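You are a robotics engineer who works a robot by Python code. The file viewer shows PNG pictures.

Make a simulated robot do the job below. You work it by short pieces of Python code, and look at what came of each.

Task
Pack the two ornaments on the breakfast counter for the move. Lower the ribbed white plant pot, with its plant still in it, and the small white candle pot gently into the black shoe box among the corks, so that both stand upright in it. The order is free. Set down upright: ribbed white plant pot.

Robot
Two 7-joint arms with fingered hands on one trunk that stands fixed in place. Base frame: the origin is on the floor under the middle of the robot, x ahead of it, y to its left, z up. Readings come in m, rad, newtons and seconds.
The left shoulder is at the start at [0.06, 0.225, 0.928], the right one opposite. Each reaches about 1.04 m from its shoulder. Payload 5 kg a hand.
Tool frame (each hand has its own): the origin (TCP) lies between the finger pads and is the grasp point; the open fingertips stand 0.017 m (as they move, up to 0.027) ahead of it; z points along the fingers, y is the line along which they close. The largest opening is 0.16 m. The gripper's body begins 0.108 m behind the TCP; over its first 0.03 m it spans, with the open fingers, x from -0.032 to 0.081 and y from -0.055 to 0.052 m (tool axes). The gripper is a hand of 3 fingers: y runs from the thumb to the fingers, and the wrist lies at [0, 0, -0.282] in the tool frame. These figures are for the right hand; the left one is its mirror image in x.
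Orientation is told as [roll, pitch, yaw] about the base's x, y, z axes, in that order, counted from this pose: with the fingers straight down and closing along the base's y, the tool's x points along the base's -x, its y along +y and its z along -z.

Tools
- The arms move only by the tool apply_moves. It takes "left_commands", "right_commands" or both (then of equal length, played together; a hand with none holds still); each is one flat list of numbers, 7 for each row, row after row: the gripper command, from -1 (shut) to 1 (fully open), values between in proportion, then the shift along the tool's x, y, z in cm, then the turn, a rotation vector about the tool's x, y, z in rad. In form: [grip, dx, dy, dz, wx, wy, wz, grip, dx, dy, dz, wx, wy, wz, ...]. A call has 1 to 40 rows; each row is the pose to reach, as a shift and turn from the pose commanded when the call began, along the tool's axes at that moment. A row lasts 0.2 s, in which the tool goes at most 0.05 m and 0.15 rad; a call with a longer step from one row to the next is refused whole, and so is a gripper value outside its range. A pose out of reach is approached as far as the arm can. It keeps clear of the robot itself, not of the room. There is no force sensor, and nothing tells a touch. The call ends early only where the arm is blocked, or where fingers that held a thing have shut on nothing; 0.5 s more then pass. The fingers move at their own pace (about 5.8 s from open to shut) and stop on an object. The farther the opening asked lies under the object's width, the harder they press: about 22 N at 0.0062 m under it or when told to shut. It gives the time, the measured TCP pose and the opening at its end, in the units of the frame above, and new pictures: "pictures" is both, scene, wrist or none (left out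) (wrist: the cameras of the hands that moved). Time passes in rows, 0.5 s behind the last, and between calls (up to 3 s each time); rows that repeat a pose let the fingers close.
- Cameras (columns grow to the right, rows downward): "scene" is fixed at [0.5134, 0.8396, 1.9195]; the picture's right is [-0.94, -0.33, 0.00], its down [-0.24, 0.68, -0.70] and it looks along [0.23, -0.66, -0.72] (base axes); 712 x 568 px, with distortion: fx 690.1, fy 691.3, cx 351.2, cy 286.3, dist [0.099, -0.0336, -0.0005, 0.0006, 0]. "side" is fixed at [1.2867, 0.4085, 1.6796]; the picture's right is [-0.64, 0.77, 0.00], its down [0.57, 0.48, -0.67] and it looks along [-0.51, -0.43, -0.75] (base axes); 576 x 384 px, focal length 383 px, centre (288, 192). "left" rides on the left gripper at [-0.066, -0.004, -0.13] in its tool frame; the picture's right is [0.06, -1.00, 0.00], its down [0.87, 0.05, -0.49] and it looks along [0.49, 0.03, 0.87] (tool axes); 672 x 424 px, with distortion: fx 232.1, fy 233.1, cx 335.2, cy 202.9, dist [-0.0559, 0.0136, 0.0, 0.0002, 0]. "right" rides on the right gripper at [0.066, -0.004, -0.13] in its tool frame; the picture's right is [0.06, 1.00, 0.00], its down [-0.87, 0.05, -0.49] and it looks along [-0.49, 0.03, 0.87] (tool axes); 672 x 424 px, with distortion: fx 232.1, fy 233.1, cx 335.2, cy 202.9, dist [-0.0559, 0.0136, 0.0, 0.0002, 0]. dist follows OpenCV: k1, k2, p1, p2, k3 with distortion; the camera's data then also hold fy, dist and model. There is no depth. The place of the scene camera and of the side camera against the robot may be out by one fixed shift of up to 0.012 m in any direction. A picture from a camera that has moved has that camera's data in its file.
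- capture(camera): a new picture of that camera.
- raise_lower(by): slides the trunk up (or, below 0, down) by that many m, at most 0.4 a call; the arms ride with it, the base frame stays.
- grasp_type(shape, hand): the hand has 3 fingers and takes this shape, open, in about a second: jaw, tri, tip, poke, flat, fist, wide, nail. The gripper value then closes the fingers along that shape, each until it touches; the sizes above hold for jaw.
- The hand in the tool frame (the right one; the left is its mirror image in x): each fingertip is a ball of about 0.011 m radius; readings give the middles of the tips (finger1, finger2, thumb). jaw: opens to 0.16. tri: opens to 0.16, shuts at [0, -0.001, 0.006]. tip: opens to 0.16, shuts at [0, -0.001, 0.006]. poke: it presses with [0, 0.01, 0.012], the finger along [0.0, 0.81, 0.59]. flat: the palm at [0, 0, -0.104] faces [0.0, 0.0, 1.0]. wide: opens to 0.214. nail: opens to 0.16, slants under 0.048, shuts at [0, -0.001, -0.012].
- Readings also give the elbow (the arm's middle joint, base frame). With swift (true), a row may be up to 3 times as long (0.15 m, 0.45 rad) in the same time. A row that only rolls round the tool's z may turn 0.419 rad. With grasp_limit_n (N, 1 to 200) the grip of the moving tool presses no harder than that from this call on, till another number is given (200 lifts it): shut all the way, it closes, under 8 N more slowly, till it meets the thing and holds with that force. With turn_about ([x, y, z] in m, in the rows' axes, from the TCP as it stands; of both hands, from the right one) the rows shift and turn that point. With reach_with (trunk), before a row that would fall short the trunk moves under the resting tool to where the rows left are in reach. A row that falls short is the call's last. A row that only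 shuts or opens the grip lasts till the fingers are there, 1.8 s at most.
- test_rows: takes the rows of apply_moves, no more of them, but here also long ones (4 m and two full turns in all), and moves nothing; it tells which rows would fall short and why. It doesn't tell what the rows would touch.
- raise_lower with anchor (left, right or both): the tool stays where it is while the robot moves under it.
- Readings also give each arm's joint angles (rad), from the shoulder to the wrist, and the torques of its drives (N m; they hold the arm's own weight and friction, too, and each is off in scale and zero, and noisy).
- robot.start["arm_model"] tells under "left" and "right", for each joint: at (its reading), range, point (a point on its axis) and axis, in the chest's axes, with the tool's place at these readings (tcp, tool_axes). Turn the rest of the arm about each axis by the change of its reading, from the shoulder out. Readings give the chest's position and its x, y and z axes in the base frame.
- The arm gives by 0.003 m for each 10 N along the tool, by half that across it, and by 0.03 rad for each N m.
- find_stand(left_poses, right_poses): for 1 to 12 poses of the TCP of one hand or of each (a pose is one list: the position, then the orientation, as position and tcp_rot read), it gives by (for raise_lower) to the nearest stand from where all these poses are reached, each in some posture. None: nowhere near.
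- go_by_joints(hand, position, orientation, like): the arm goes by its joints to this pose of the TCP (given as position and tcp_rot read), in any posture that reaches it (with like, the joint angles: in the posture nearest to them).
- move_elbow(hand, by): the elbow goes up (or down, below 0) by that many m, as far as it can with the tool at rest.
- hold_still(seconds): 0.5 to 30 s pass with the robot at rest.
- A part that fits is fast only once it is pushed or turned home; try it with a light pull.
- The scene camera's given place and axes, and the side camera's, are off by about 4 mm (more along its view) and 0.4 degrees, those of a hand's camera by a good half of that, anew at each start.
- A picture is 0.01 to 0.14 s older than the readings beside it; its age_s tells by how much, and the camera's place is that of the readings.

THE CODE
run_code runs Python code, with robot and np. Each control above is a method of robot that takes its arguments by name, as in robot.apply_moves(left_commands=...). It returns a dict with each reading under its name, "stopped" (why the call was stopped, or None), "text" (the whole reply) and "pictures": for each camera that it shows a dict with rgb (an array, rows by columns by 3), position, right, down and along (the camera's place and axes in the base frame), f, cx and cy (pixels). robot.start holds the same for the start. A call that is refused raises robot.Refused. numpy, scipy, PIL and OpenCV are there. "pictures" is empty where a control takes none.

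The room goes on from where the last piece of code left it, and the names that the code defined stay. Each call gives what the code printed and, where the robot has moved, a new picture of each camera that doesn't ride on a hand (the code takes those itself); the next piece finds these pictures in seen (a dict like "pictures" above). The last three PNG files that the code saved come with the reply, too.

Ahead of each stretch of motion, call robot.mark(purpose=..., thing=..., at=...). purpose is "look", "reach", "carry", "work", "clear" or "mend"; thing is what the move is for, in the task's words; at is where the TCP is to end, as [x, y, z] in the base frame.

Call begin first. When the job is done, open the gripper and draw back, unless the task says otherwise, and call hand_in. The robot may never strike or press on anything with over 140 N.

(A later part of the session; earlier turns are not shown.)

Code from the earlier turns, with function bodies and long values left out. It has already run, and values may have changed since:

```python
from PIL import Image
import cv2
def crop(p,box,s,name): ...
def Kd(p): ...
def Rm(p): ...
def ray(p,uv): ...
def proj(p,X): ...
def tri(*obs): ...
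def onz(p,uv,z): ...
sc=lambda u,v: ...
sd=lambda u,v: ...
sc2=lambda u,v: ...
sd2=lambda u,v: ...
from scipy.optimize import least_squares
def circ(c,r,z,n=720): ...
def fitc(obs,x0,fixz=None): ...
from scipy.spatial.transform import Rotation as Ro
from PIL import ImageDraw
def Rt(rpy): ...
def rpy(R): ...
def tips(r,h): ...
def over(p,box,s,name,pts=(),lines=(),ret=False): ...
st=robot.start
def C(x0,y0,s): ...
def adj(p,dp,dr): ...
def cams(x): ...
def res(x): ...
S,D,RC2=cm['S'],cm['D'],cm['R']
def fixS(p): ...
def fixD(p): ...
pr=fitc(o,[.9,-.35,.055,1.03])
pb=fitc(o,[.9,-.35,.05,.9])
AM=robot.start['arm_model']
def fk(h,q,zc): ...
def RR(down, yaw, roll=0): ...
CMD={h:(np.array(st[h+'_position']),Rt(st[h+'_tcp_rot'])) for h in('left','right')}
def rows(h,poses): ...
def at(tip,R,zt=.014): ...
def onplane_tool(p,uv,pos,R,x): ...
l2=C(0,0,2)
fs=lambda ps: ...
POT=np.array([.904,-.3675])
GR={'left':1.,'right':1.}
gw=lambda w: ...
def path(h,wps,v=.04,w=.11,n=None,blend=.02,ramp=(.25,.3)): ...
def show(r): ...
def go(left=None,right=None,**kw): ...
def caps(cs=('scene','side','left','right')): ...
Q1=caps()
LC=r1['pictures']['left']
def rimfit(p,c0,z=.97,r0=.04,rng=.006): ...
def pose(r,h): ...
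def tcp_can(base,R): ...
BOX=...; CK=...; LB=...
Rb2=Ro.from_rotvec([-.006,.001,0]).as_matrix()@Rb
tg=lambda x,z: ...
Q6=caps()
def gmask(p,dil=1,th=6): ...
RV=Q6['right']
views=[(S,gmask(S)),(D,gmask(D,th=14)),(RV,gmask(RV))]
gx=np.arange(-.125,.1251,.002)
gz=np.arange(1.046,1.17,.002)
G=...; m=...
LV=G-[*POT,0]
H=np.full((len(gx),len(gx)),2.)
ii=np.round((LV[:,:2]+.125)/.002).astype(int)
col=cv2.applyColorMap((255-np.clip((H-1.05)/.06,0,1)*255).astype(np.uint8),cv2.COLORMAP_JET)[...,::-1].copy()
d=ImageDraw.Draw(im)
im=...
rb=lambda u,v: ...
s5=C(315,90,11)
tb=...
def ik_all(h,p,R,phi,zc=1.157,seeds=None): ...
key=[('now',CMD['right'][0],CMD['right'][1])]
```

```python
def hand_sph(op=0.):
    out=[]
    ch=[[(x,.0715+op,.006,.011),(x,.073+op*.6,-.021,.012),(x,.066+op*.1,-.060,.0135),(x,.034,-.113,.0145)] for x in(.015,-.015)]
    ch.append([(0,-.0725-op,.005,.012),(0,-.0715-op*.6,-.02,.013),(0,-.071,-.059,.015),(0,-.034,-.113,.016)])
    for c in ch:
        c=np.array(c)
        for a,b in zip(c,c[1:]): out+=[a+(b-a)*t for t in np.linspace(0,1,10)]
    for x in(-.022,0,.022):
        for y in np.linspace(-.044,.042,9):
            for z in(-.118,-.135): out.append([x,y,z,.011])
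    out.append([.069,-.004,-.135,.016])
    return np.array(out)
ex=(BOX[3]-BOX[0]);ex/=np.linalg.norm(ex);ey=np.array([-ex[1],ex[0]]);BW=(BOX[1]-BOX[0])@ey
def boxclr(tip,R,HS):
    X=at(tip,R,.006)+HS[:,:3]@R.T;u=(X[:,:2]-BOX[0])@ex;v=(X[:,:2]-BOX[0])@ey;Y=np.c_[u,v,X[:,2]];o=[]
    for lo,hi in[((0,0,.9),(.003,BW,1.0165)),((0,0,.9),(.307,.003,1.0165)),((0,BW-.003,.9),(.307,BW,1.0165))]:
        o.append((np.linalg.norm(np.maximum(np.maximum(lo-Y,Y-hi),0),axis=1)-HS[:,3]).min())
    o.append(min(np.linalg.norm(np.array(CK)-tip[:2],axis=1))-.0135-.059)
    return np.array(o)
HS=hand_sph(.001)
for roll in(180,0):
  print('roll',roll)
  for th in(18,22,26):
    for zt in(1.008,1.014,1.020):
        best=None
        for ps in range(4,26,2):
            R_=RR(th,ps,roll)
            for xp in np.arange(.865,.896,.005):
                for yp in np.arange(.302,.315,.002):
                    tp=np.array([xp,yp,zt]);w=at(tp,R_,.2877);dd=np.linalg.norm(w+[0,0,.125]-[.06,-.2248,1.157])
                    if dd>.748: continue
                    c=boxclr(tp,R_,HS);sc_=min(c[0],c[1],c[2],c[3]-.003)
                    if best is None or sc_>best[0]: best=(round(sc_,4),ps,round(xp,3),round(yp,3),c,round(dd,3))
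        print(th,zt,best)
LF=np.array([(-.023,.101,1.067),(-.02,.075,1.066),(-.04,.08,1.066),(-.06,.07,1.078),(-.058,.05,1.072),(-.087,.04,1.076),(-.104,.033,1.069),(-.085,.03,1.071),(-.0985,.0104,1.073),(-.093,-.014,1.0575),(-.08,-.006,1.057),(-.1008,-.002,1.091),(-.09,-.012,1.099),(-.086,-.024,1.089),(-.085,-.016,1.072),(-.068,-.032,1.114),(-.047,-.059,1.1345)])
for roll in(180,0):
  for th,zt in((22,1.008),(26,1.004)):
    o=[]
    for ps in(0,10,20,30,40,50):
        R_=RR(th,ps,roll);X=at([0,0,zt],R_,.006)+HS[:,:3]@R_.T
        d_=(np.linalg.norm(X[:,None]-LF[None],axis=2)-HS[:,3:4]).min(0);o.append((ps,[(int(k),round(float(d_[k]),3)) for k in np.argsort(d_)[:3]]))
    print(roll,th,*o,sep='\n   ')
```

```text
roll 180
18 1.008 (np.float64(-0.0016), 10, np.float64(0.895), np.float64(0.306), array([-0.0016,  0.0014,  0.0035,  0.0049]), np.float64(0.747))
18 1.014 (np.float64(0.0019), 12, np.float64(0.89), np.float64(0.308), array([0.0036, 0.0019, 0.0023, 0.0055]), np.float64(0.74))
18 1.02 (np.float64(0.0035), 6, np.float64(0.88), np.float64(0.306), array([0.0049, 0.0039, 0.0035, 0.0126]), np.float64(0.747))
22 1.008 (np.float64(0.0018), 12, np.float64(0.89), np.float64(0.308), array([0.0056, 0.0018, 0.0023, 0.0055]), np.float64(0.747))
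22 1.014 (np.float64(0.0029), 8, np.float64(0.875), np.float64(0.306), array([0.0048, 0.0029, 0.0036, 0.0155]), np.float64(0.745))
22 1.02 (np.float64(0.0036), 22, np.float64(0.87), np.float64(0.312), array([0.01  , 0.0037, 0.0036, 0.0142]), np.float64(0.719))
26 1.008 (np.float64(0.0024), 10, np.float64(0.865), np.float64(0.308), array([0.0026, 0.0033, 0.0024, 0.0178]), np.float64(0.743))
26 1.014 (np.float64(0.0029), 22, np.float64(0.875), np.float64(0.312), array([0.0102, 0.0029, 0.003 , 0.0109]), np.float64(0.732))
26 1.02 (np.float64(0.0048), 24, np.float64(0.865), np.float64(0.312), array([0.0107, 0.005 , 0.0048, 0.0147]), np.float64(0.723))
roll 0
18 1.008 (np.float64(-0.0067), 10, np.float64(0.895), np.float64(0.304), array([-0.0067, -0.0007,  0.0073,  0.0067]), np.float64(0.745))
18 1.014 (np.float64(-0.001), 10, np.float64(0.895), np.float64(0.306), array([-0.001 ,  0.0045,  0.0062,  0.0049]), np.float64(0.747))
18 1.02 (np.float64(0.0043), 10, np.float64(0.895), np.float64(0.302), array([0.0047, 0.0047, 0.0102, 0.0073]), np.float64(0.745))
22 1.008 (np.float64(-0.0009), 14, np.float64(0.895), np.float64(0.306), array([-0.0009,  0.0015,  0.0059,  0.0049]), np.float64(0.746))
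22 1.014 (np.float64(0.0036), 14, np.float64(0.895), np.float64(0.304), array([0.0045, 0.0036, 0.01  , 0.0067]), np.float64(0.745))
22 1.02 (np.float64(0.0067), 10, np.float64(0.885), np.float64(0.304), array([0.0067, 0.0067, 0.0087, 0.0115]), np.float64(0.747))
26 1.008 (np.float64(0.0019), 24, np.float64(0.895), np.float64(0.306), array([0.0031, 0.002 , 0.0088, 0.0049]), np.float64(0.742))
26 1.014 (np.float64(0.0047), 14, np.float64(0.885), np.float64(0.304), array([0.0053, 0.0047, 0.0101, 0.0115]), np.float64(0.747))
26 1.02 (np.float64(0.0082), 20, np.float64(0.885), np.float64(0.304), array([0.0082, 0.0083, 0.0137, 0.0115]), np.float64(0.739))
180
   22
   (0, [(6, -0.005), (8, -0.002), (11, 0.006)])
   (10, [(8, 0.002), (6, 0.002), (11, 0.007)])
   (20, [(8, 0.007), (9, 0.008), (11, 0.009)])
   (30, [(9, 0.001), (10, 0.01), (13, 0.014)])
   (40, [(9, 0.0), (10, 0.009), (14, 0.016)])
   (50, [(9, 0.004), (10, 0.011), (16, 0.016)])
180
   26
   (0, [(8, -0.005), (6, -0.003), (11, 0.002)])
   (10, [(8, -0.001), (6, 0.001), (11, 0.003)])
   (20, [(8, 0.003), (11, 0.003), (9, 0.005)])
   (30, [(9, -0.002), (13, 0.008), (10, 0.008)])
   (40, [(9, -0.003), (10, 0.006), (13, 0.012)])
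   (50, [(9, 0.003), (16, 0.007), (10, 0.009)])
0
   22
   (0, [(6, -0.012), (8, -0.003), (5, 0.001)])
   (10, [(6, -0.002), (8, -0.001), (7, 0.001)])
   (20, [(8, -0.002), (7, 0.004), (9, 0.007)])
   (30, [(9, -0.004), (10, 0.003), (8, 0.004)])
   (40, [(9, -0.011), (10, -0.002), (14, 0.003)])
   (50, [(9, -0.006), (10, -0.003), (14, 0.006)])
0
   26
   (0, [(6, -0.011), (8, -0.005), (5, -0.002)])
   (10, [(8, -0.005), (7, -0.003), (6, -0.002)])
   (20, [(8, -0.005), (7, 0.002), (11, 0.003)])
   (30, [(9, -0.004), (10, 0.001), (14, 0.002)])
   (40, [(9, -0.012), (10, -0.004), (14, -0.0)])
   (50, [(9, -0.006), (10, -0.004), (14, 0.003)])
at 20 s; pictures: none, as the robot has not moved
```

```python
HS=hand_sph(.001)
def leafclr(th,ps,roll,zt):
    R_=RR(th,ps,roll);X=at([0,0,zt],R_,.006)+HS[:,:3]@R_.T
    return (np.linalg.norm(X[:,None]-LF[None],axis=2)-HS[:,3:4]).min()
out=[]
for r0 in(180,0):
  for dr in(-4,-2,0,2,4):
    for th in(10,13,16,19,22):
      for zt in(1.010,1.014,1.018,1.022):
        R_=RR(th,0,r0+dr);tz=zt+(np.array([[.015,.071,0],[-.015,.071,0],[0,-.072,0]])@R_.T)[:,2]
        if tz.max()>1.033: continue
        lc=max((leafclr(th,ps,r0+dr,zt),ps) for ps in range(-40,41,4))
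        best=None
        for ps in range(2,30,3):
            R_=RR(th,ps,r0+dr)
            for xp in np.arange(.866,.897,.006):
                for yp in np.arange(.296,.319,.002):
                    tp=np.array([xp,yp,zt+.0045]);dd=np.linalg.norm(at(tp,R_,.2877)+[0,0,.125]-[.06,-.2248,1.157])
                    if dd>.746: continue
                    c=boxclr(tp,R_,HS);sc_=min(c[0],c[1],c[2],c[3]-.003)
                    if best is None or sc_>best[0]: best=(sc_,ps,xp,yp,c,dd)
        out.append((min(best[0],lc[0]+.001),r0,dr,th,zt,tz,lc,best))
for r0 in(180,0):
    for o in sorted([o for o in out if o[1]==r0],key=lambda o:-o[0])[:9]:
        print(f'{o[0]:.4f} roll {o[1]+o[2]} th {o[3]} zt {o[4]} tz {o[5]} leaf {o[6][0]:.4f}@{o[6][1]} box ps {o[7][1]} x {o[7][2]:.3f} y {o[7][3]:.3f}',o[7][4],round(o[7][5],3))
```

```text
0.0060 roll 184 th 16 zt 1.022 tz [1.0316 1.0029 1.0268] leaf 0.0058@20 box ps 14 x 0.878 y 0.312 [0.0065 0.0064 0.0068 0.009 ] 0.727
0.0053 roll 184 th 19 zt 1.018 tz [1.0275 0.9992 1.0227] leaf 0.0043@20 box ps 8 x 0.878 y 0.308 [0.0055 0.0059 0.0054 0.0121] 0.744
0.0047 roll 176 th 22 zt 1.014 tz [1.0325 1.0047 1.0093] leaf 0.0065@20 box ps 26 x 0.878 y 0.312 [0.0056 0.0047 0.0062 0.009 ] 0.721
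0.0044 roll 180 th 22 zt 1.018 tz [1.0319 1.0041 1.018 ] leaf 0.0034@24 box ps 29 x 0.872 y 0.314 [0.0112 0.0052 0.0064 0.0113] 0.716
0.0043 roll 182 th 19 zt 1.018 tz [1.0298 1.0015 1.0204] leaf 0.0060@20 box ps 11 x 0.884 y 0.308 [0.01   0.0043 0.0045 0.0087] 0.741
0.0040 roll 178 th 22 zt 1.014 tz [1.0302 1.0024 1.0117] leaf 0.0053@20 box ps 29 x 0.878 y 0.314 [0.0073 0.004  0.0056 0.0074] 0.72
0.0040 roll 180 th 19 zt 1.018 tz [1.0322 1.0038 1.018 ] leaf 0.0076@20 box ps 29 x 0.872 y 0.316 [0.0087 0.004  0.0045 0.0099] 0.71
0.0039 roll 182 th 16 zt 1.018 tz [1.03   1.0012 1.0204] leaf 0.0103@20 box ps 8 x 0.884 y 0.308 [0.004  0.0057 0.0039 0.0087] 0.743
0.0037 roll 184 th 19 zt 1.014 tz [1.0235 0.9952 1.0187] leaf 0.0082@20 box ps 11 x 0.884 y 0.308 [0.0046 0.0037 0.0037 0.0087] 0.74
0.0029 roll -4 th 19 zt 1.022 tz [1.0032 1.0315 1.0267] leaf 0.0019@-8 box ps 11 x 0.890 y 0.302 [0.0066 0.0114 0.0123 0.0093] 0.742
0.0026 roll -4 th 16 zt 1.022 tz [1.0029 1.0316 1.0268] leaf 0.0016@28 box ps 11 x 0.896 y 0.302 [0.0043 0.0115 0.0119 0.0069] 0.741
0.0024 roll -2 th 16 zt 1.018 tz [1.0012 1.03   1.0204] leaf 0.0020@24 box ps 11 x 0.896 y 0.302 [0.0024 0.0073 0.0111 0.0069] 0.74
0.0020 roll -4 th 19 zt 1.018 tz [0.9992 1.0275 1.0227] leaf 0.0010@28 box ps 11 x 0.896 y 0.302 [0.0052 0.0092 0.0122 0.0069] 0.746
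0.0020 roll -2 th 19 zt 1.014 tz [0.9975 1.0258 1.0164] leaf 0.0010@24 box ps 11 x 0.896 y 0.302 [0.0033 0.0055 0.0113 0.0069] 0.745
0.0019 roll -4 th 22 zt 1.01 tz [0.9915 1.0193 1.0147] leaf 0.0009@24 box ps 14 x 0.896 y 0.300 [0.002  0.0039 0.0118 0.0051] 0.744
0.0018 roll 2 th 16 zt 1.014 tz [1.002  1.0308 1.0116] leaf 0.0028@24 box ps 11 x 0.896 y 0.304 [0.0018 0.0029 0.0078 0.0063] 0.741
0.0017 roll 0 th 16 zt 1.018 tz [1.0036 1.0324 1.018 ] leaf 0.0007@-40 box ps 11 x 0.896 y 0.302 [0.0041 0.0057 0.0104 0.0069] 0.74
0.0017 roll 4 th 19 zt 1.01 tz [1.0005 1.0288 1.0053] leaf 0.0007@24 box ps 11 x 0.890 y 0.308 [0.0028 0.0034 0.0036 0.0055] 0.744
at 20 s; pictures: none, as the robot has not moved
```

```python
TH,RL,ZT,PSP=17,182.5,1.018,20
Rk=RR(TH,PSP,RL);dirp=np.array([np.cos(np.radians(PSP)),np.sin(np.radians(PSP)),0])
p0=CMD['left'][0];g0=gw(.087)
Rp=RR(55,25);park=(1,np.array([.62,.58,1.09]),Rp)
pL=[(g0,p0,Rb2)]+path('left',[(g0,p0+[-.04,.001,.065],Rb2),(g0,p0+[-.095,.003,.135],Rb2),park],v=.033,blend=.02,ramp=(.35,.3))
Rmid=RR(19,9,90)
preR2=(1,at(np.array([*POT,ZT])-.14*dirp,Rk,.006),Rk)
pR=path('right',[(1,at([.742,-.39,1.03],Rmid,.006),Rmid),preR2],v=.04,w=.14,blend=.1,ramp=(.12,.15))
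print(len(pL),len(pR))
pR=[(1,*CMD['right'])]+pR
pL=[(g0,p0,Rb2)]+path('left',[(g0,p0+[-.04,.001,.065],Rb2),(g0,p0+[-.095,.003,.135],Rb2),park],n=len(pR)-1,blend=.02,ramp=(.25,.3))
print([np.round(p,3).tolist() for g,p,R in pL[:14]])
rest=[]
for tp,yaw in [([*POT,ZT],20),([.90,-.36,1.08],20),([.885,-.15,1.15],18),([.88,.0,1.16],15),([.88,.15,1.16],12),([.882,.308,1.15],10),([.882,.308,1.0225],10)]:
    R_=RR(TH,yaw,RL);rest.append((1,at(tp,R_,.006),R_))
    s_,dd=ik_all('right',rest[-1][1],R_,0);print(dd,s_[0],s_[1][4:])
r=robot.test_rows(left_commands=rows('left',pL+[park]*7),right_commands=rows('right',pR+rest));print(r['text'])
print(onz(S,(522,302),0))
Xs=np.concatenate([p+np.array(st['right_fingertips'])@R.T for g,p,R in pR]);print(Xs[:,2].min(),np.linalg.norm(Xs[:,:2]-POT,axis=1).min())
```

```text
24 25
[[1.019, 0.302, 0.959], [1.017, 0.302, 0.962], [1.012, 0.302, 0.971], [1.003, 0.303, 0.985], [0.991, 0.303, 1.004], [0.977, 0.303, 1.026], [0.96, 0.304, 1.048], [0.942, 0.305, 1.07], [0.924, 0.31, 1.087], [0.903, 0.325, 1.093], [0.882, 0.344, 1.093], [0.86, 0.363, 1.093], [0.839, 0.382, 1.093], [0.818, 0.401, 1.092]]
0.634 [ 0.15  0.93 -0.41  1.37  1.79  0.93 -1.08] [-0.86 -0.93  2.55]
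0.625 [ 0.08  0.82 -0.45  1.42  1.74  0.89 -0.98] [-0.93 -0.89  2.63]
0.569 [-0.39  0.74 -0.54  1.66  2.33  0.62 -1.21] [-0.49 -0.62  2.26]
0.582 [-0.61  0.83 -0.46  1.6   3.04  0.48 -1.67] [ 0.14 -0.48  1.72]
0.642 [-0.74  1.02 -0.36  1.33 -2.39  0.46 -2.37] [ 0.98 -0.46  1.  ]
0.738 [-0.8   1.39 -0.26  0.68 -1.57  0.61  3.03] [ 1.88 -0.61  0.2 ]
0.736 [-0.76  1.55 -0.26  0.7  -1.9   0.61 -2.88] [ 1.56 -0.61  0.57]
every row is in reach
left fingertips at the last pose, as now bent (base frame): [[0.615, 0.629, 1.092], [0.593, 0.618, 1.075], [0.643, 0.54, 1.085]]
right fingertips at the last pose, as now bent (base frame): [[0.901, 0.218, 1.034], [0.892, 0.218, 1.005], [0.866, 0.398, 1.028]]
[ 0.4962 -1.0592  0.    ]
0.9419888052476962 0.12625137983916193
at 20 s; pictures: scene, side
```

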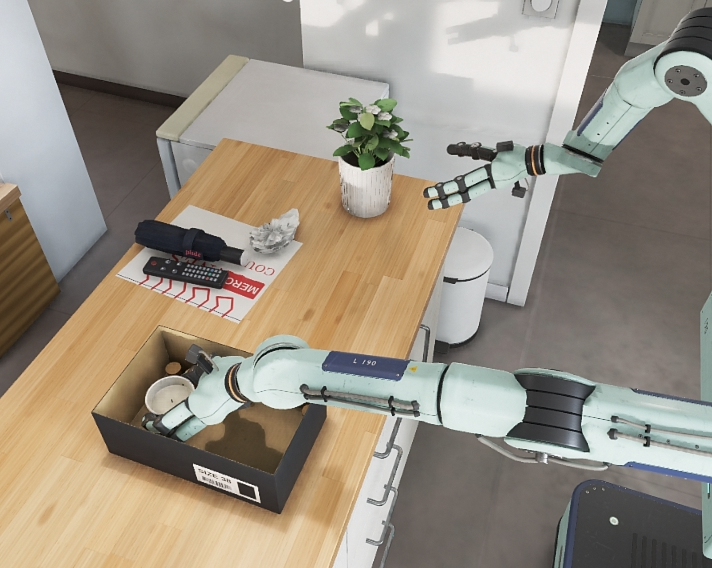

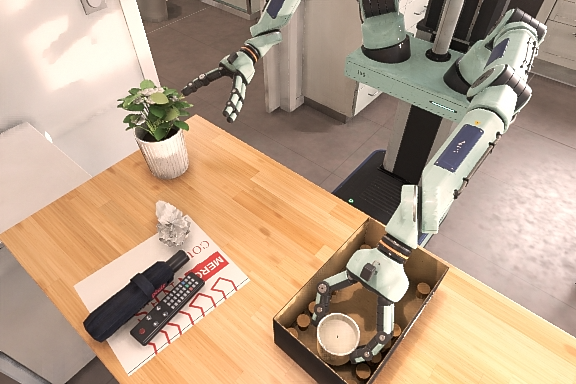

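```python
GR['left']=g0
pL=[(g0,p0,Rb2)]+path('left',[(g0,p0+[-.04,.001,.065],Rb2),(g0,p0+[-.095,.003,.135],Rb2),park],n=len(pR)-1,blend=.02,ramp=(.25,.3))
print([round(g,2) for g,p,R in pL])
robot.mark(purpose='clear',thing='small white candle pot',at=[float(v) for v in park[1]])
r6_=go(pL,pR,pictures='wrist')
Q7=caps()
L=[circ(a[0][:2],a[0][2],a[0][3]) for a in (pr,pb)]
over(Q7['right'],(0,0,672,424),2,'a.png',lines=L,pts=[LF+[*POT,0]])
over(Q7['side'],(260,205,460,384),5,'b.png',lines=LB+[circ([1.023,.301],.0396,.9745)])
over(Q7['scene'],(290,80,520,280),5,'c.png',lines=L,pts=[tips(r6_,'right')])
```

```text
[0.09, 0.09, 0.09, 0.09, 0.09, 0.09, 0.09, 0.09, 0.09, 0.15, 0.22, 0.28, 0.34, 0.41, 0.47, 0.54, 0.6, 0.66, 0.73, 0.79, 0.85, 0.9, 0.94, 0.97, 0.99, 1.0]
stopped None t 26.7 chest [-0.001, 0.0001, 1.1589]
left [0.6199, 0.5815, 1.0889] err [-0.0001  0.0015 -0.0011] [-0.0034  0.0016 -0.003 ] w 0.1571 
  tips [[-0.0152, 0.0901, 0.0065], [0.0151, 0.0911, 0.0067], [0.0004, -0.0873, 0.0064]] 
  q [0.384, 0.248, -0.115, 1.806, -0.653, 0.407, 1.763] tau [-6.54, -19.48, 3.34, -8.88, -0.18, -0.75, 0.07] elbow [0.1834, 0.4079, 1.4973]
right [0.7666, -0.4181, 1.0206] err [-0.0005 -0.0008  0.0008] [ 0.0025  0.0015 -0.0014] w 0.1601 
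  tips [[0.0156, 0.0904, 0.0054], [-0.015, 0.09, 0.0058], [-0.001, -0.0924, 0.0052]] 
  q [0.513, 0.67, -0.072, 1.775, -0.946, -0.946, 2.239] tau [-7.77, -25.46, 3.68, -6.1, 0.51, -1.28, -0.07] elbow [0.3033, -0.4573, 1.3834]
{"left joints allow a turn about the tool's z of": [5.061, -2.967], "right joints allow a turn about the tool's z of": [4.363, -6.283]}
at 27 s; pictures: scene, side, a.png, b.png, c.png
```

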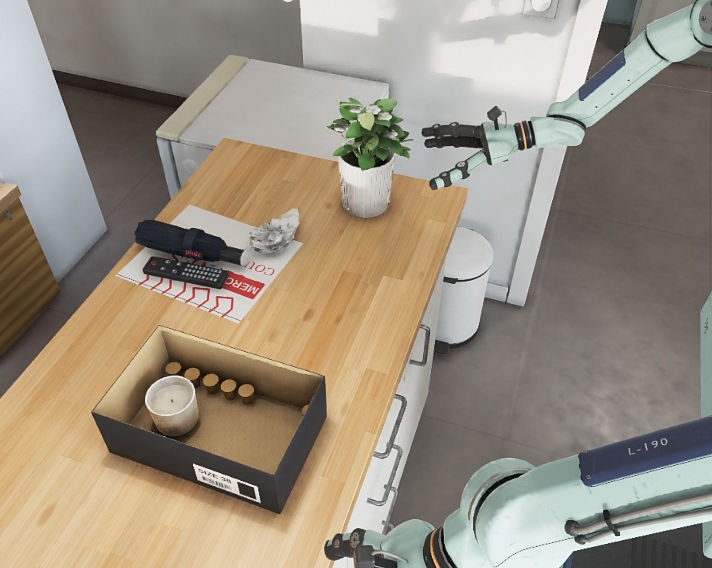

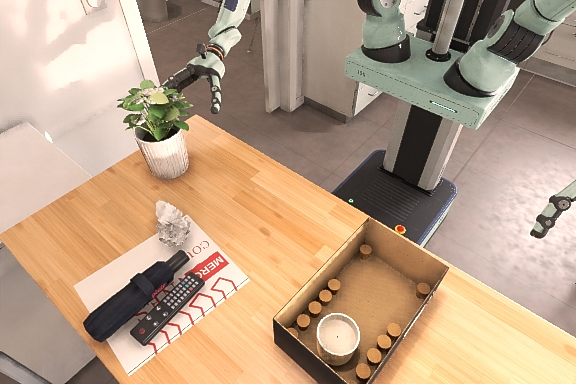

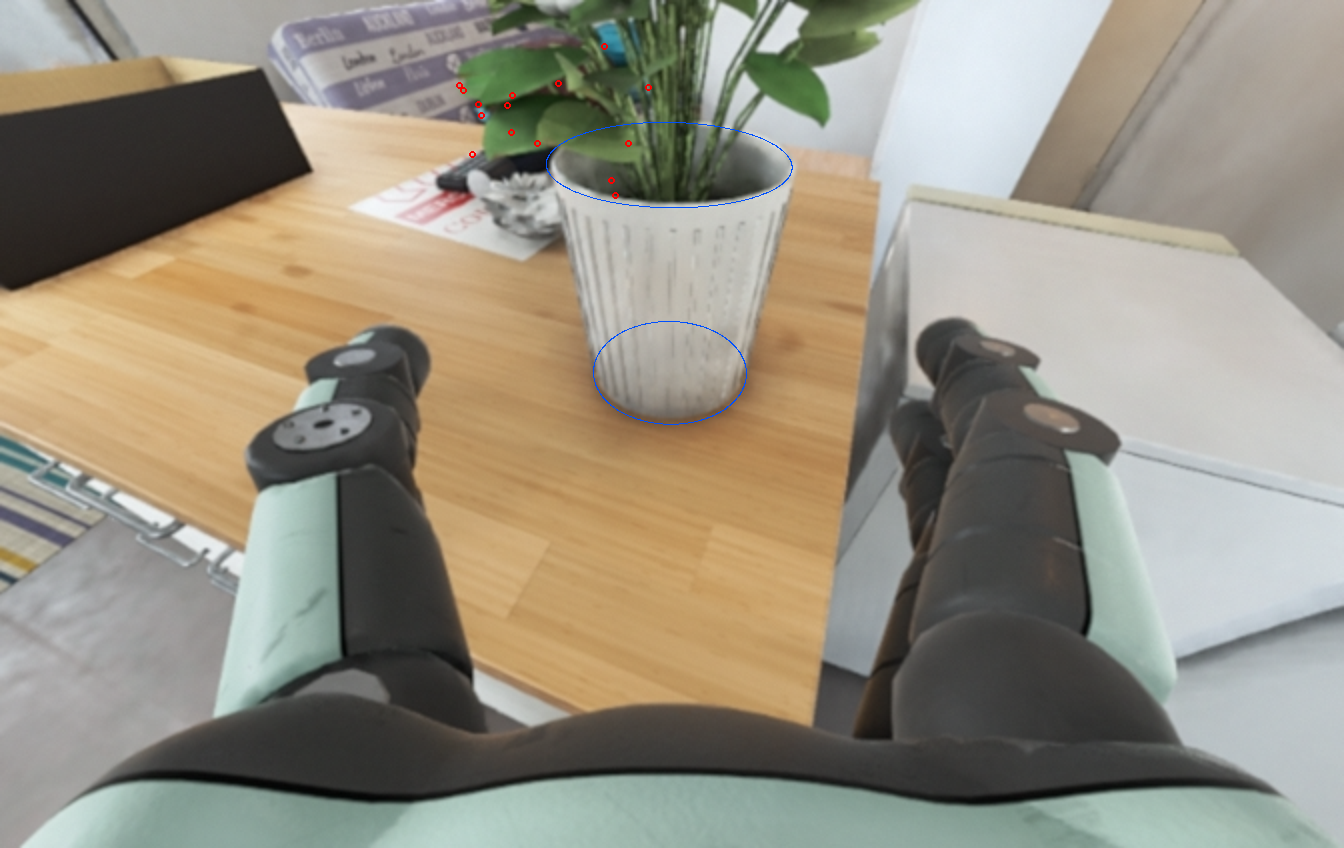

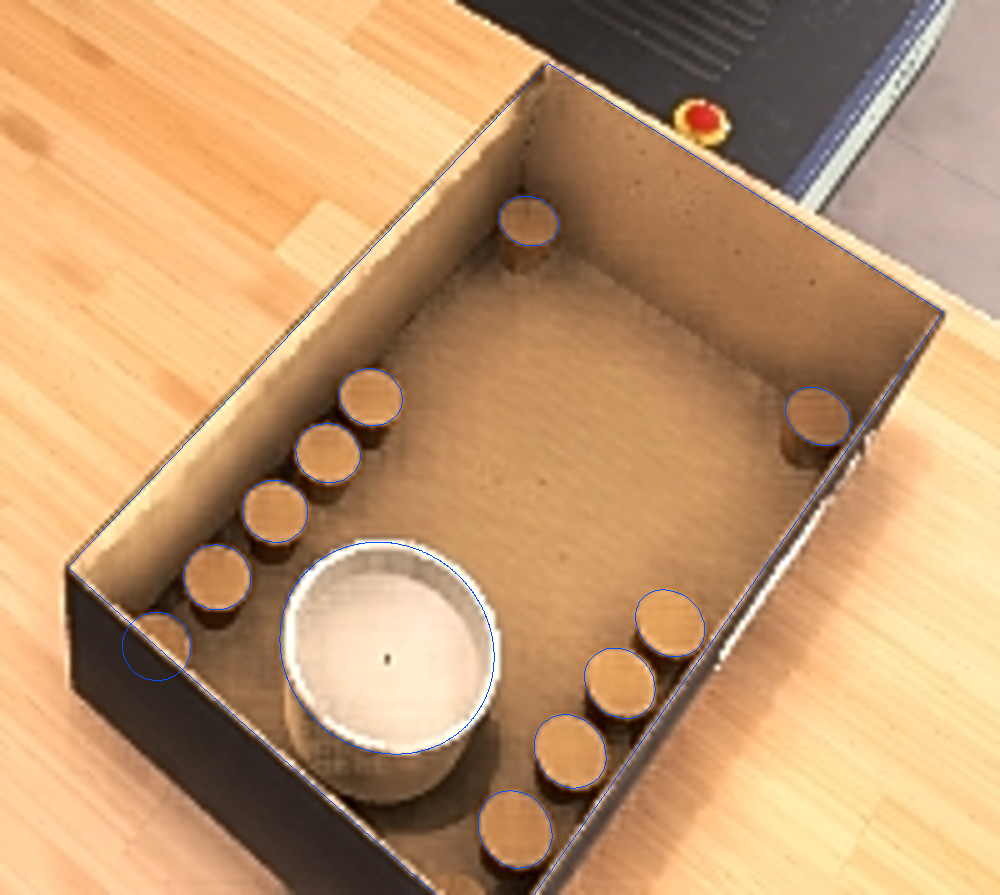

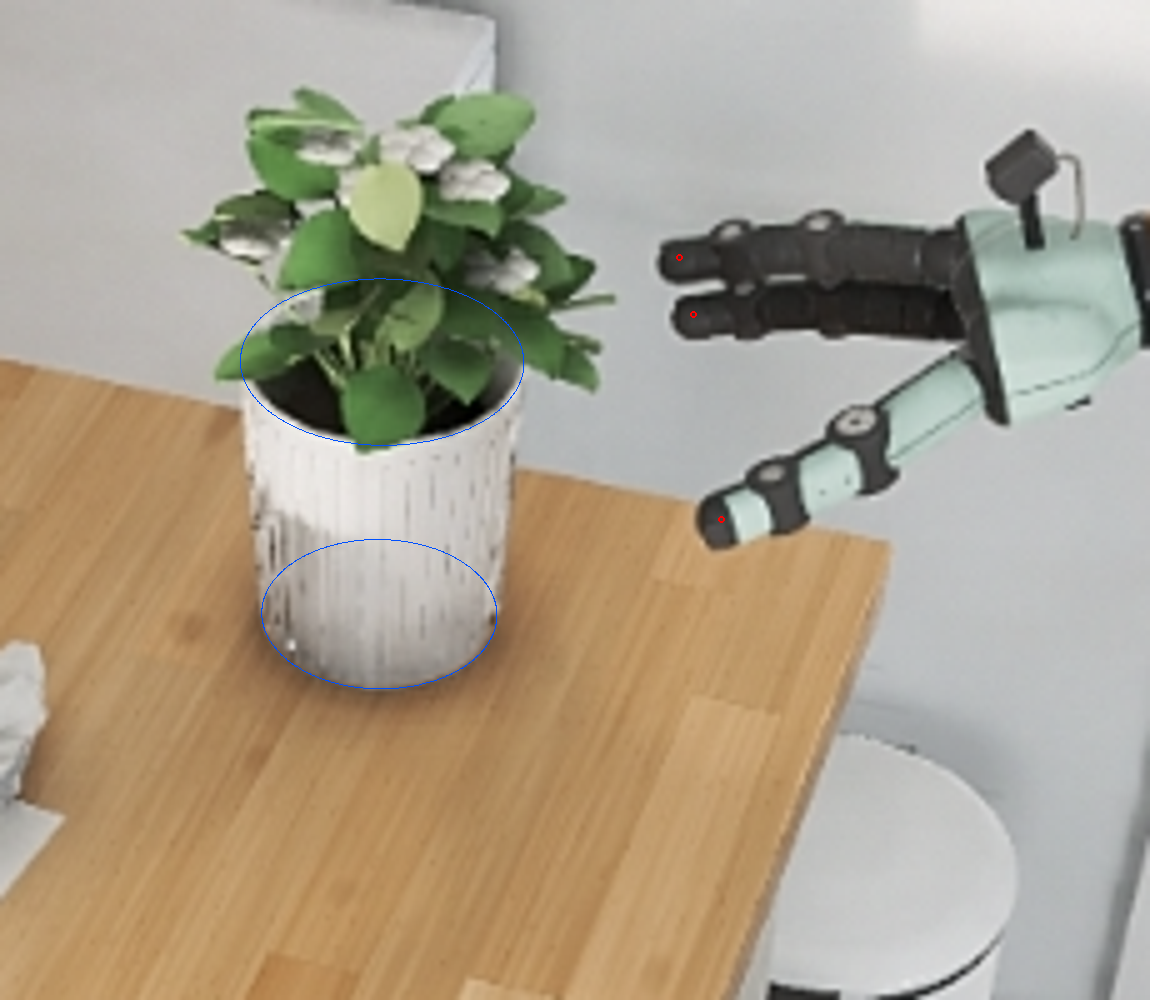

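```python
RN=Q7['right']
for a,b in [((645,152),(775,575)),((635,162),(710,600)),((825,125),(1095,597)),((878,40),(1085,520)),((483,152),(418,450)),((557,50),(700,325)),((540,135),(600,455)),((680,55),(845,385))]:
    X,e=tri((RN,l2(*a)),(RV,rb(*b)));print(a,X-[*POT,0],e)
L=[circ(POT,.0622,1.041),circ(POT,.055,.90),circ(POT,.061,1.0)]
over(RN,(220,0,470,225),5,'a.png',lines=L)
over(RV,(270,55,400,215),7,'b.png',lines=L)
over(Q1['left'],(400,0,672,180),4,'c.png',lines=L)
```

```text
(645, 152) [-0.0674 -0.0149  1.0637] [0.0008, 0.0008]
(635, 162) [-0.0617 -0.0065  1.0588] [0.0013, 0.0013]
(825, 125) [-0.0291 -0.0742  1.0702] [0.0007, 0.0007]
(878, 40) [ 0.0153 -0.0839  1.094 ] [0.0011, 0.0011]
(483, 152) [-0.0998  0.0343  1.0699] [0.0024, 0.0024]
(557, 50) [-0.0934 -0.0004  1.0961] [0.0026, 0.0026]
(540, 135) [-0.0943  0.0114  1.0741] [0.0004, 0.0004]
(680, 55) [-0.0651 -0.0258  1.0948] [0.0006, 0.0006]
at 27 s; pictures: a.png, b.png, c.png
```

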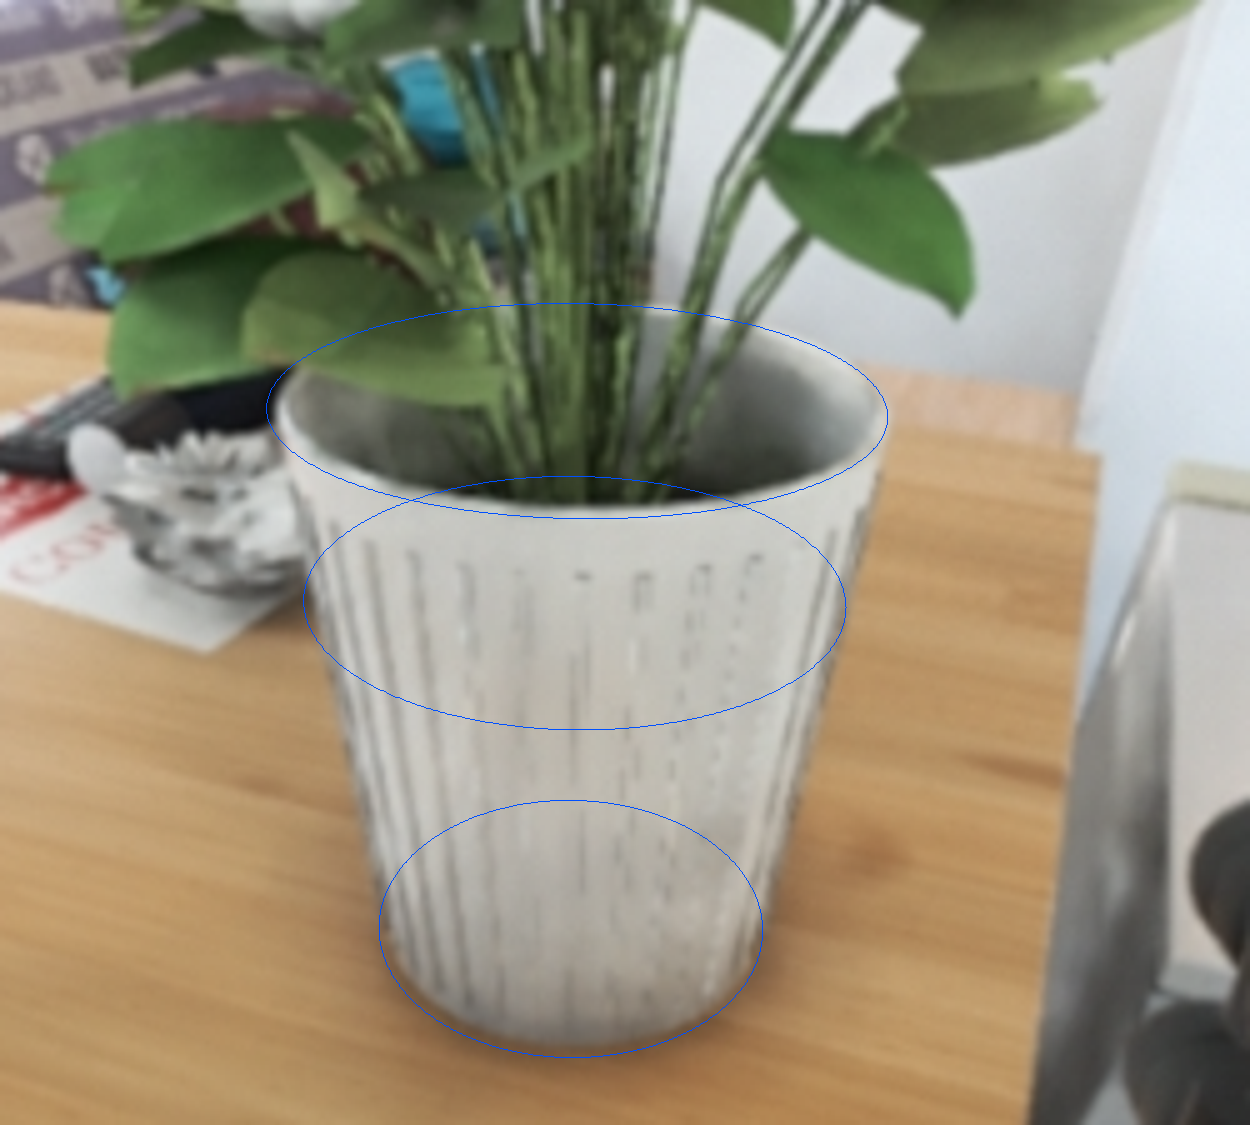

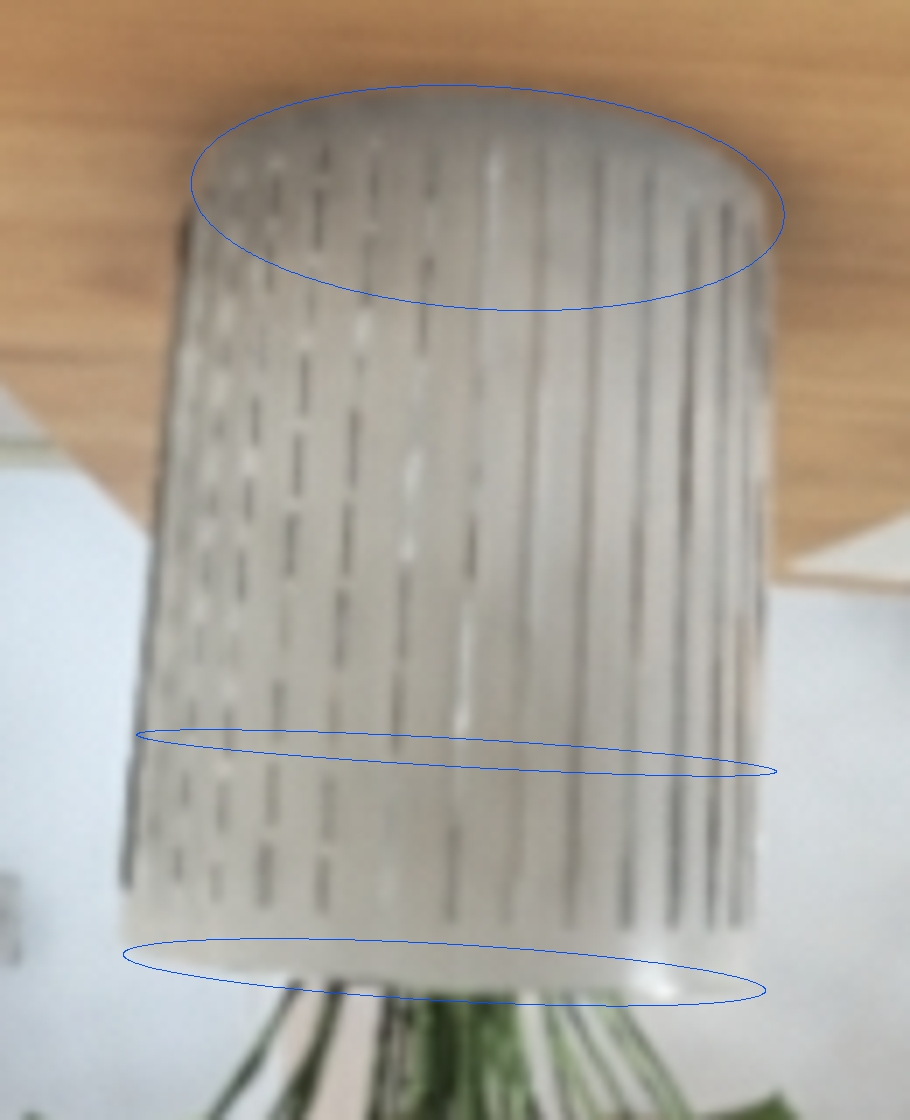

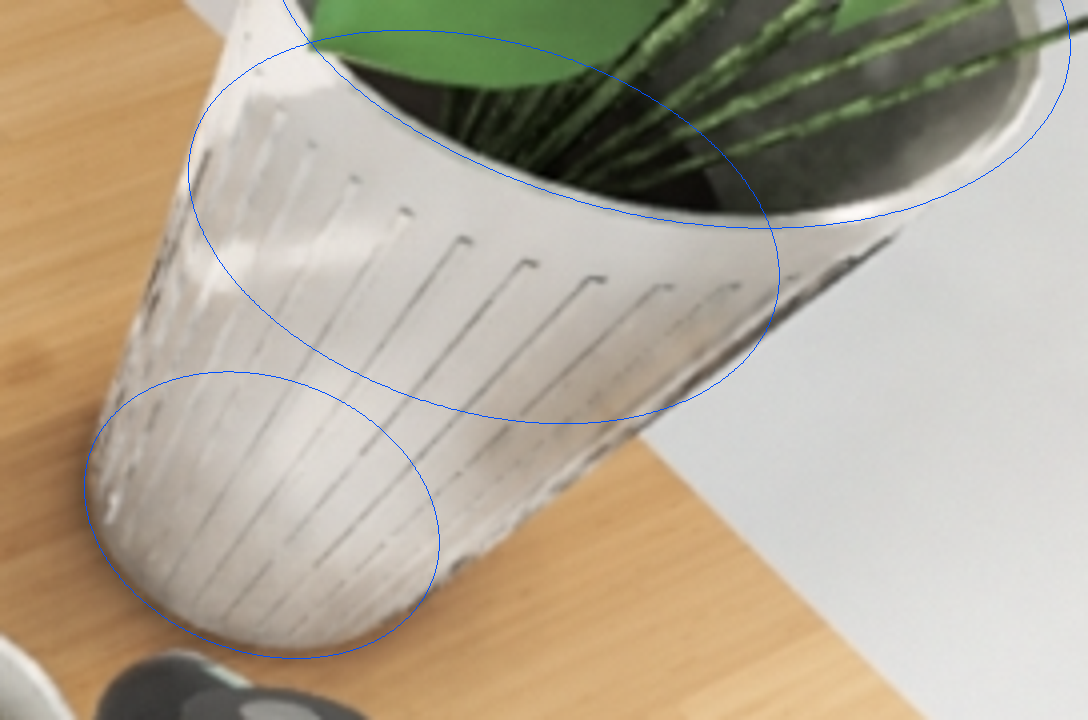

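```python
POT2=np.array([.9045,-.3687])
LF=np.array([(-.023,.101,1.067),(-.02,.075,1.066),(-.04,.08,1.066),(-.06,.07,1.078),(-.058,.05,1.072),(-.087,.04,1.078),(-.103,.033,1.069),(-.085,.03,1.071),(-.096,.011,1.073),(-.0674,-.0149,1.0637),(-.08,-.002,1.063),(-.1,-.002,1.092),(-.08,-.018,1.097),(-.0291,-.0742,1.0702),(.0153,-.0839,1.094),(-.068,-.032,1.114),(-.047,-.059,1.1345)])-[*(POT2-POT),0]
for ps in range(16,40,4): print(ps,[round(float(leafclr(th,ps,RL,z)),4) for th,z in((17,1.018),(19,1.017),(21,1.016))])
TH,ZT,PSP=19,1.017,24
Rk=RR(TH,PSP,RL);dirp=np.array([np.cos(np.radians(PSP)),np.sin(np.radians(PSP)),0])
gP=at([*POT2,ZT],Rk,.006)
pR=path('right',[(1,gP-.06*dirp,Rk),(1,gP,Rk)],v=.022,ramp=(.25,.5))
if leafclr(TH,PSP,RL,ZT)>.004:
    robot.mark(purpose='reach',thing='ribbed white plant pot',at=[float(v) for v in gP])
    r7_=go(right=pR,pictures='wrist')
    Q8=caps()
    L=[circ(POT2,.061,1.04),circ(POT2,.054,.90)]
    over(Q8['right'],(0,0,672,424),2,'a.png',lines=L,pts=[tips(r7_,'right')])
    over(Q8['side'],(100,40,260,200),6,'b.png',lines=L,pts=[tips(r7_,'right')])
    over(Q8['scene'],(300,80,470,240),6,'c.png',lines=L,pts=[tips(r7_,'right')])
    print(tips(r7_,'right')-[*POT2,0])
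```

```text
16 [0.0083, 0.0064, 0.0042]
20 [0.0098, 0.0072, 0.0046]
24 [0.0092, 0.0074, 0.0056]
28 [0.0086, 0.0069, 0.0051]
32 [0.0085, 0.0067, 0.0048]
36 [0.0092, 0.0072, 0.0053]
stopped None t 28.8 chest [-0.0008, 0.0001, 1.1585]
left [0.6201, 0.5814, 1.0888] err [ 0.0001  0.0014 -0.0012] [-0.0034  0.0016 -0.003 ] w 0.1598 
  tips [[-0.0152, 0.0901, 0.0065], [0.0151, 0.0911, 0.0067], [-0.0001, -0.0923, 0.005]] 
  q [0.382, 0.248, -0.115, 1.806, -0.653, 0.408, 1.763] tau [-5.66, -19.49, 3.85, -8.52, -0.06, -0.8, 0.01] elbow [0.1834, 0.4079, 1.4973]
right [0.8975, -0.3729, 1.0195] err [-0.0018 -0.0019  0.0005] [ 0.0008 -0.0004 -0.0021] w 0.1601 
  tips [[0.0156, 0.0904, 0.0054], [-0.015, 0.09, 0.0058], [-0.001, -0.0924, 0.0052]] 
  q [0.356, 0.901, -0.089, 1.302, -1.229, -0.761, 2.573] tau [-10.22, -30.09, 4.05, -8.29, 0.73, -0.77, -0.03] elbow [0.3749, -0.4116, 1.3212]
{"right joints allow a turn about the tool's z of": [0.349, -6.283]}
[[ 0.038  -0.0838  1.0287]
 [ 0.0285 -0.0861  0.9997]
 [-0.039   0.0826  1.0207]]
at 29 s; pictures: scene, side, a.png, b.png, c.png
```

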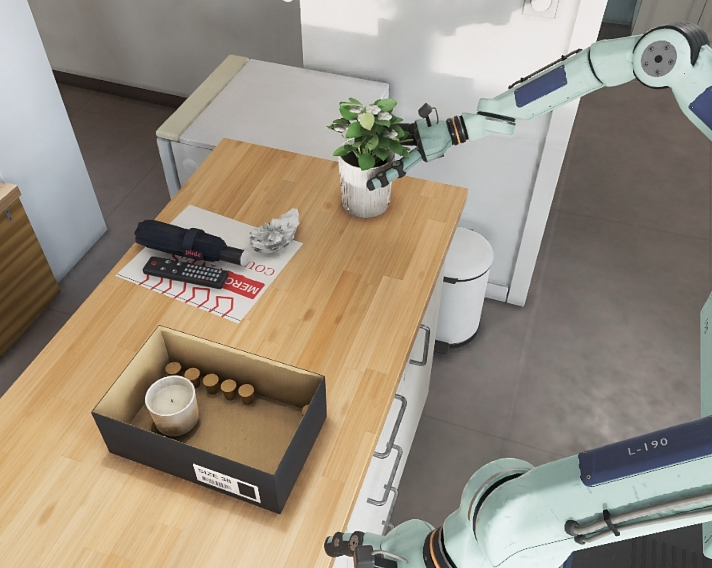

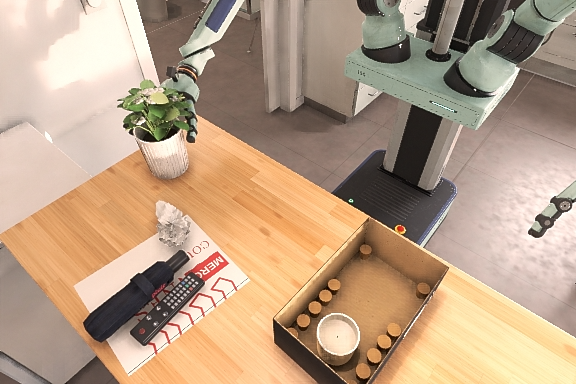

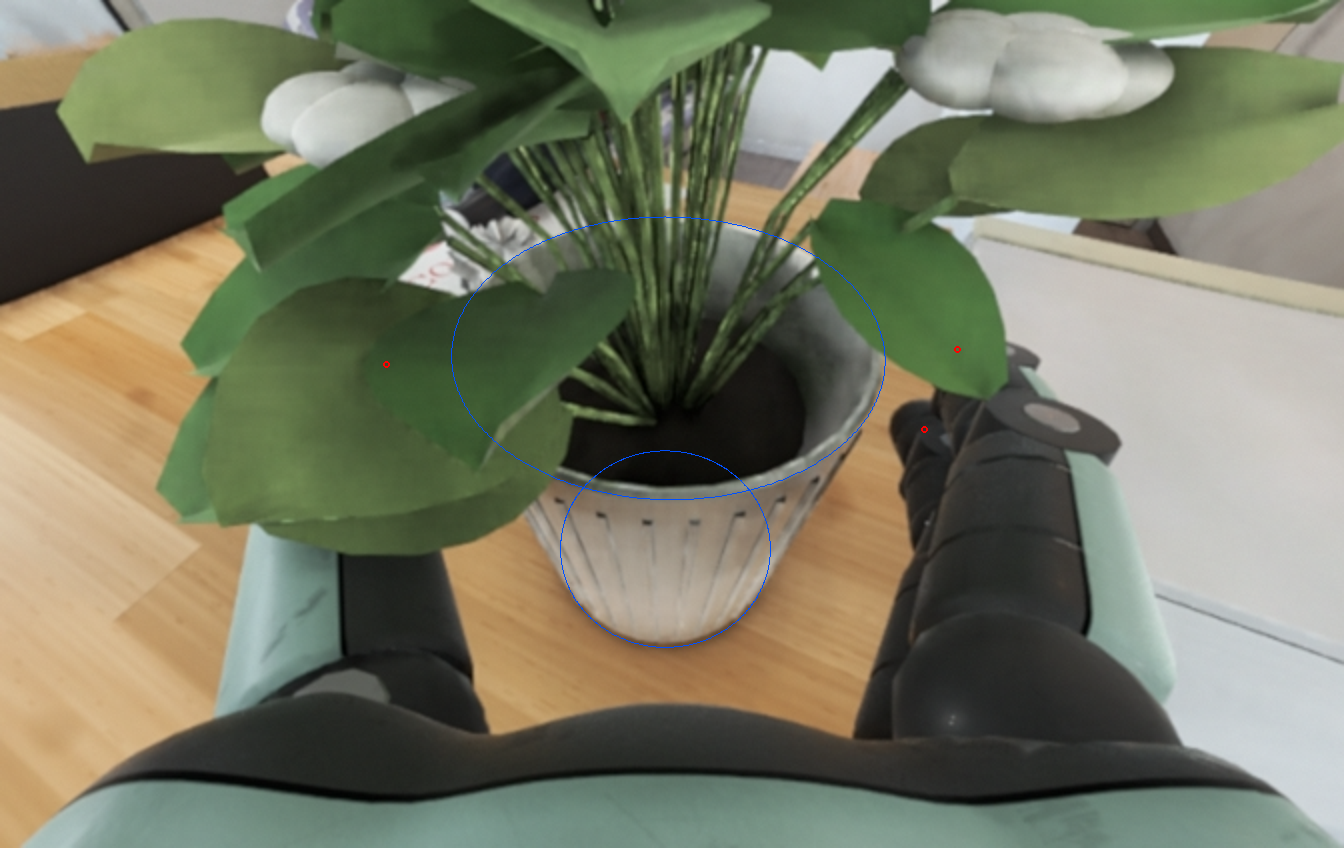

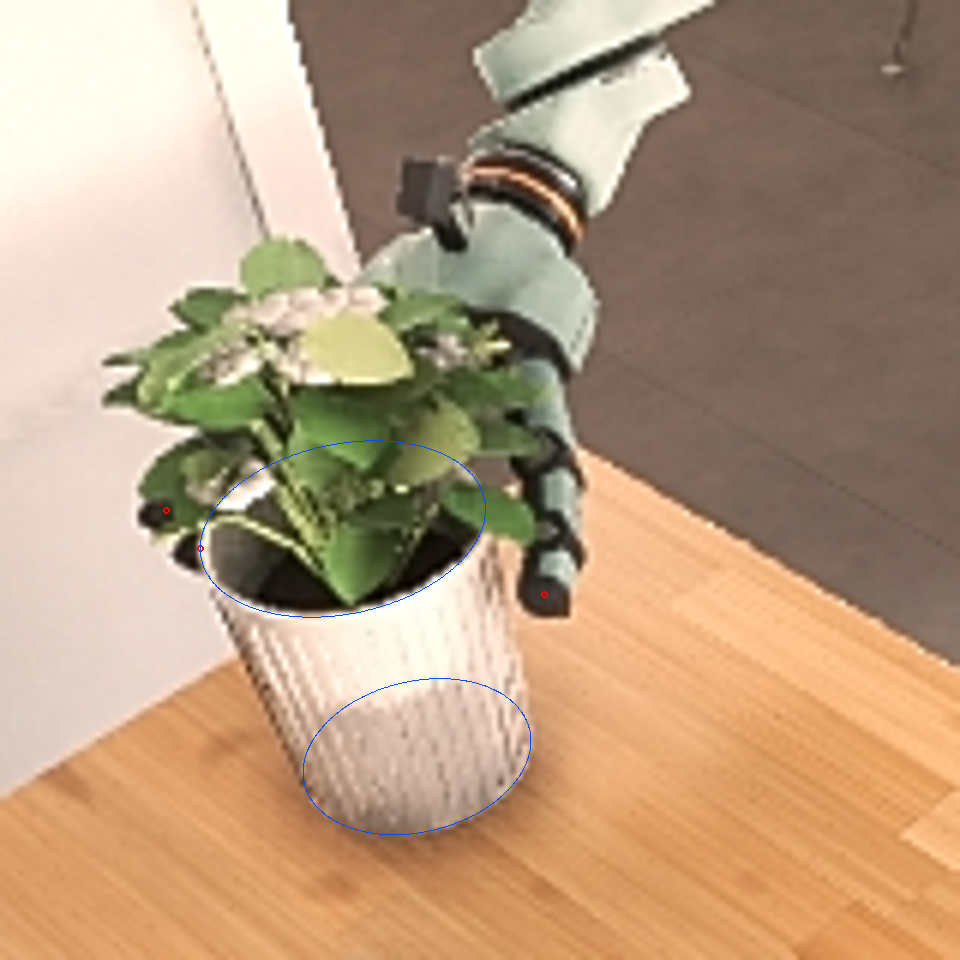

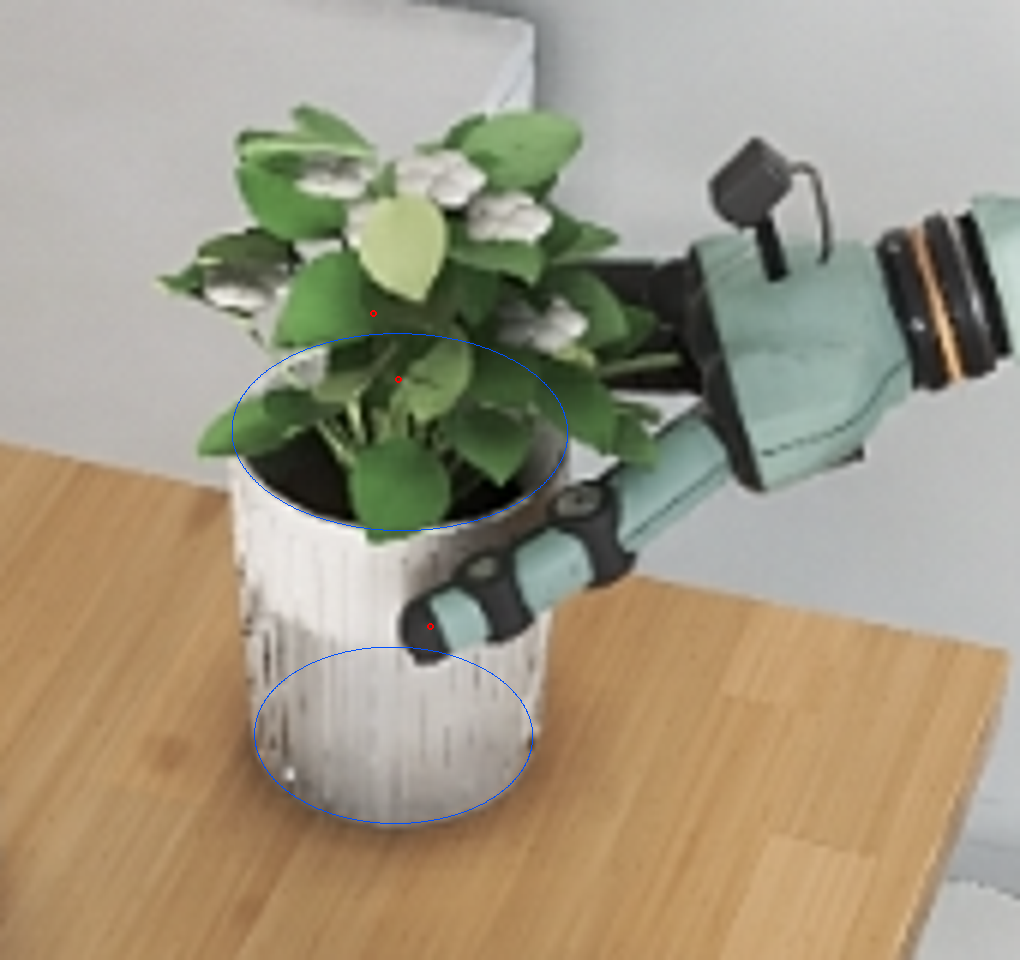

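```python
gP2=gP+.003*dirp
robot.mark(purpose='reach',thing='ribbed white plant pot',at=[float(v) for v in gP2])
r8_=go(right=[(gw(.15),gP2,Rk),(-1,gP2,Rk)],grasp_limit_n=40,pictures='wrist')
Q9=caps()
over(Q9['right'],(0,0,672,424),2,'a.png',lines=L,pts=[tips(r8_,'right')])
over(Q9['side'],(100,40,260,200),6,'b.png',lines=L,pts=[tips(r8_,'right')])
over(Q9['scene'],(300,80,470,240),6,'c.png',lines=L,pts=[tips(r8_,'right')])
print(tips(r8_,'right')-[*POT2,0])
```

```text
stopped None t 31.7 chest [-0.0009, 0.0001, 1.1584]
left [0.6201, 0.5814, 1.0888] err [ 0.0001  0.0014 -0.0012] [-0.0034  0.0016 -0.003 ] w 0.1598 
  tips [[-0.0152, 0.0901, 0.0065], [0.0151, 0.0911, 0.0067], [-0.0001, -0.0923, 0.005]] 
  q [0.382, 0.248, -0.115, 1.806, -0.653, 0.408, 1.763] tau [-5.62, -19.61, 3.7, -8.61, -0.08, -0.8, 0.01] elbow [0.1834, 0.4079, 1.4973]
right [0.9011, -0.3708, 1.0186] err [-0.001  -0.001  -0.0004] [ 0.0001 -0.0027 -0.0059] w 0.1101 
  tips [[0.0144, 0.065, 0.0054], [-0.0151, 0.064, 0.0054], [0.0, -0.068, 0.0053]] 
  q [0.353, 0.904, -0.087, 1.295, -1.225, -0.754, 2.569] tau [-10.33, -30.02, 4.06, -8.0, 0.68, -0.93, -0.02] elbow [0.3759, -0.41, 1.3214]
{"right joints allow a turn about the tool's z of": [0.349, -6.283]}
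[[ 0.031  -0.0586  1.0279]
 [ 0.0214 -0.0603  1.    ]
 [-0.0252  0.0625  1.0196]]
at 32 s; pictures: scene, side, a.png, b.png, c.png
```

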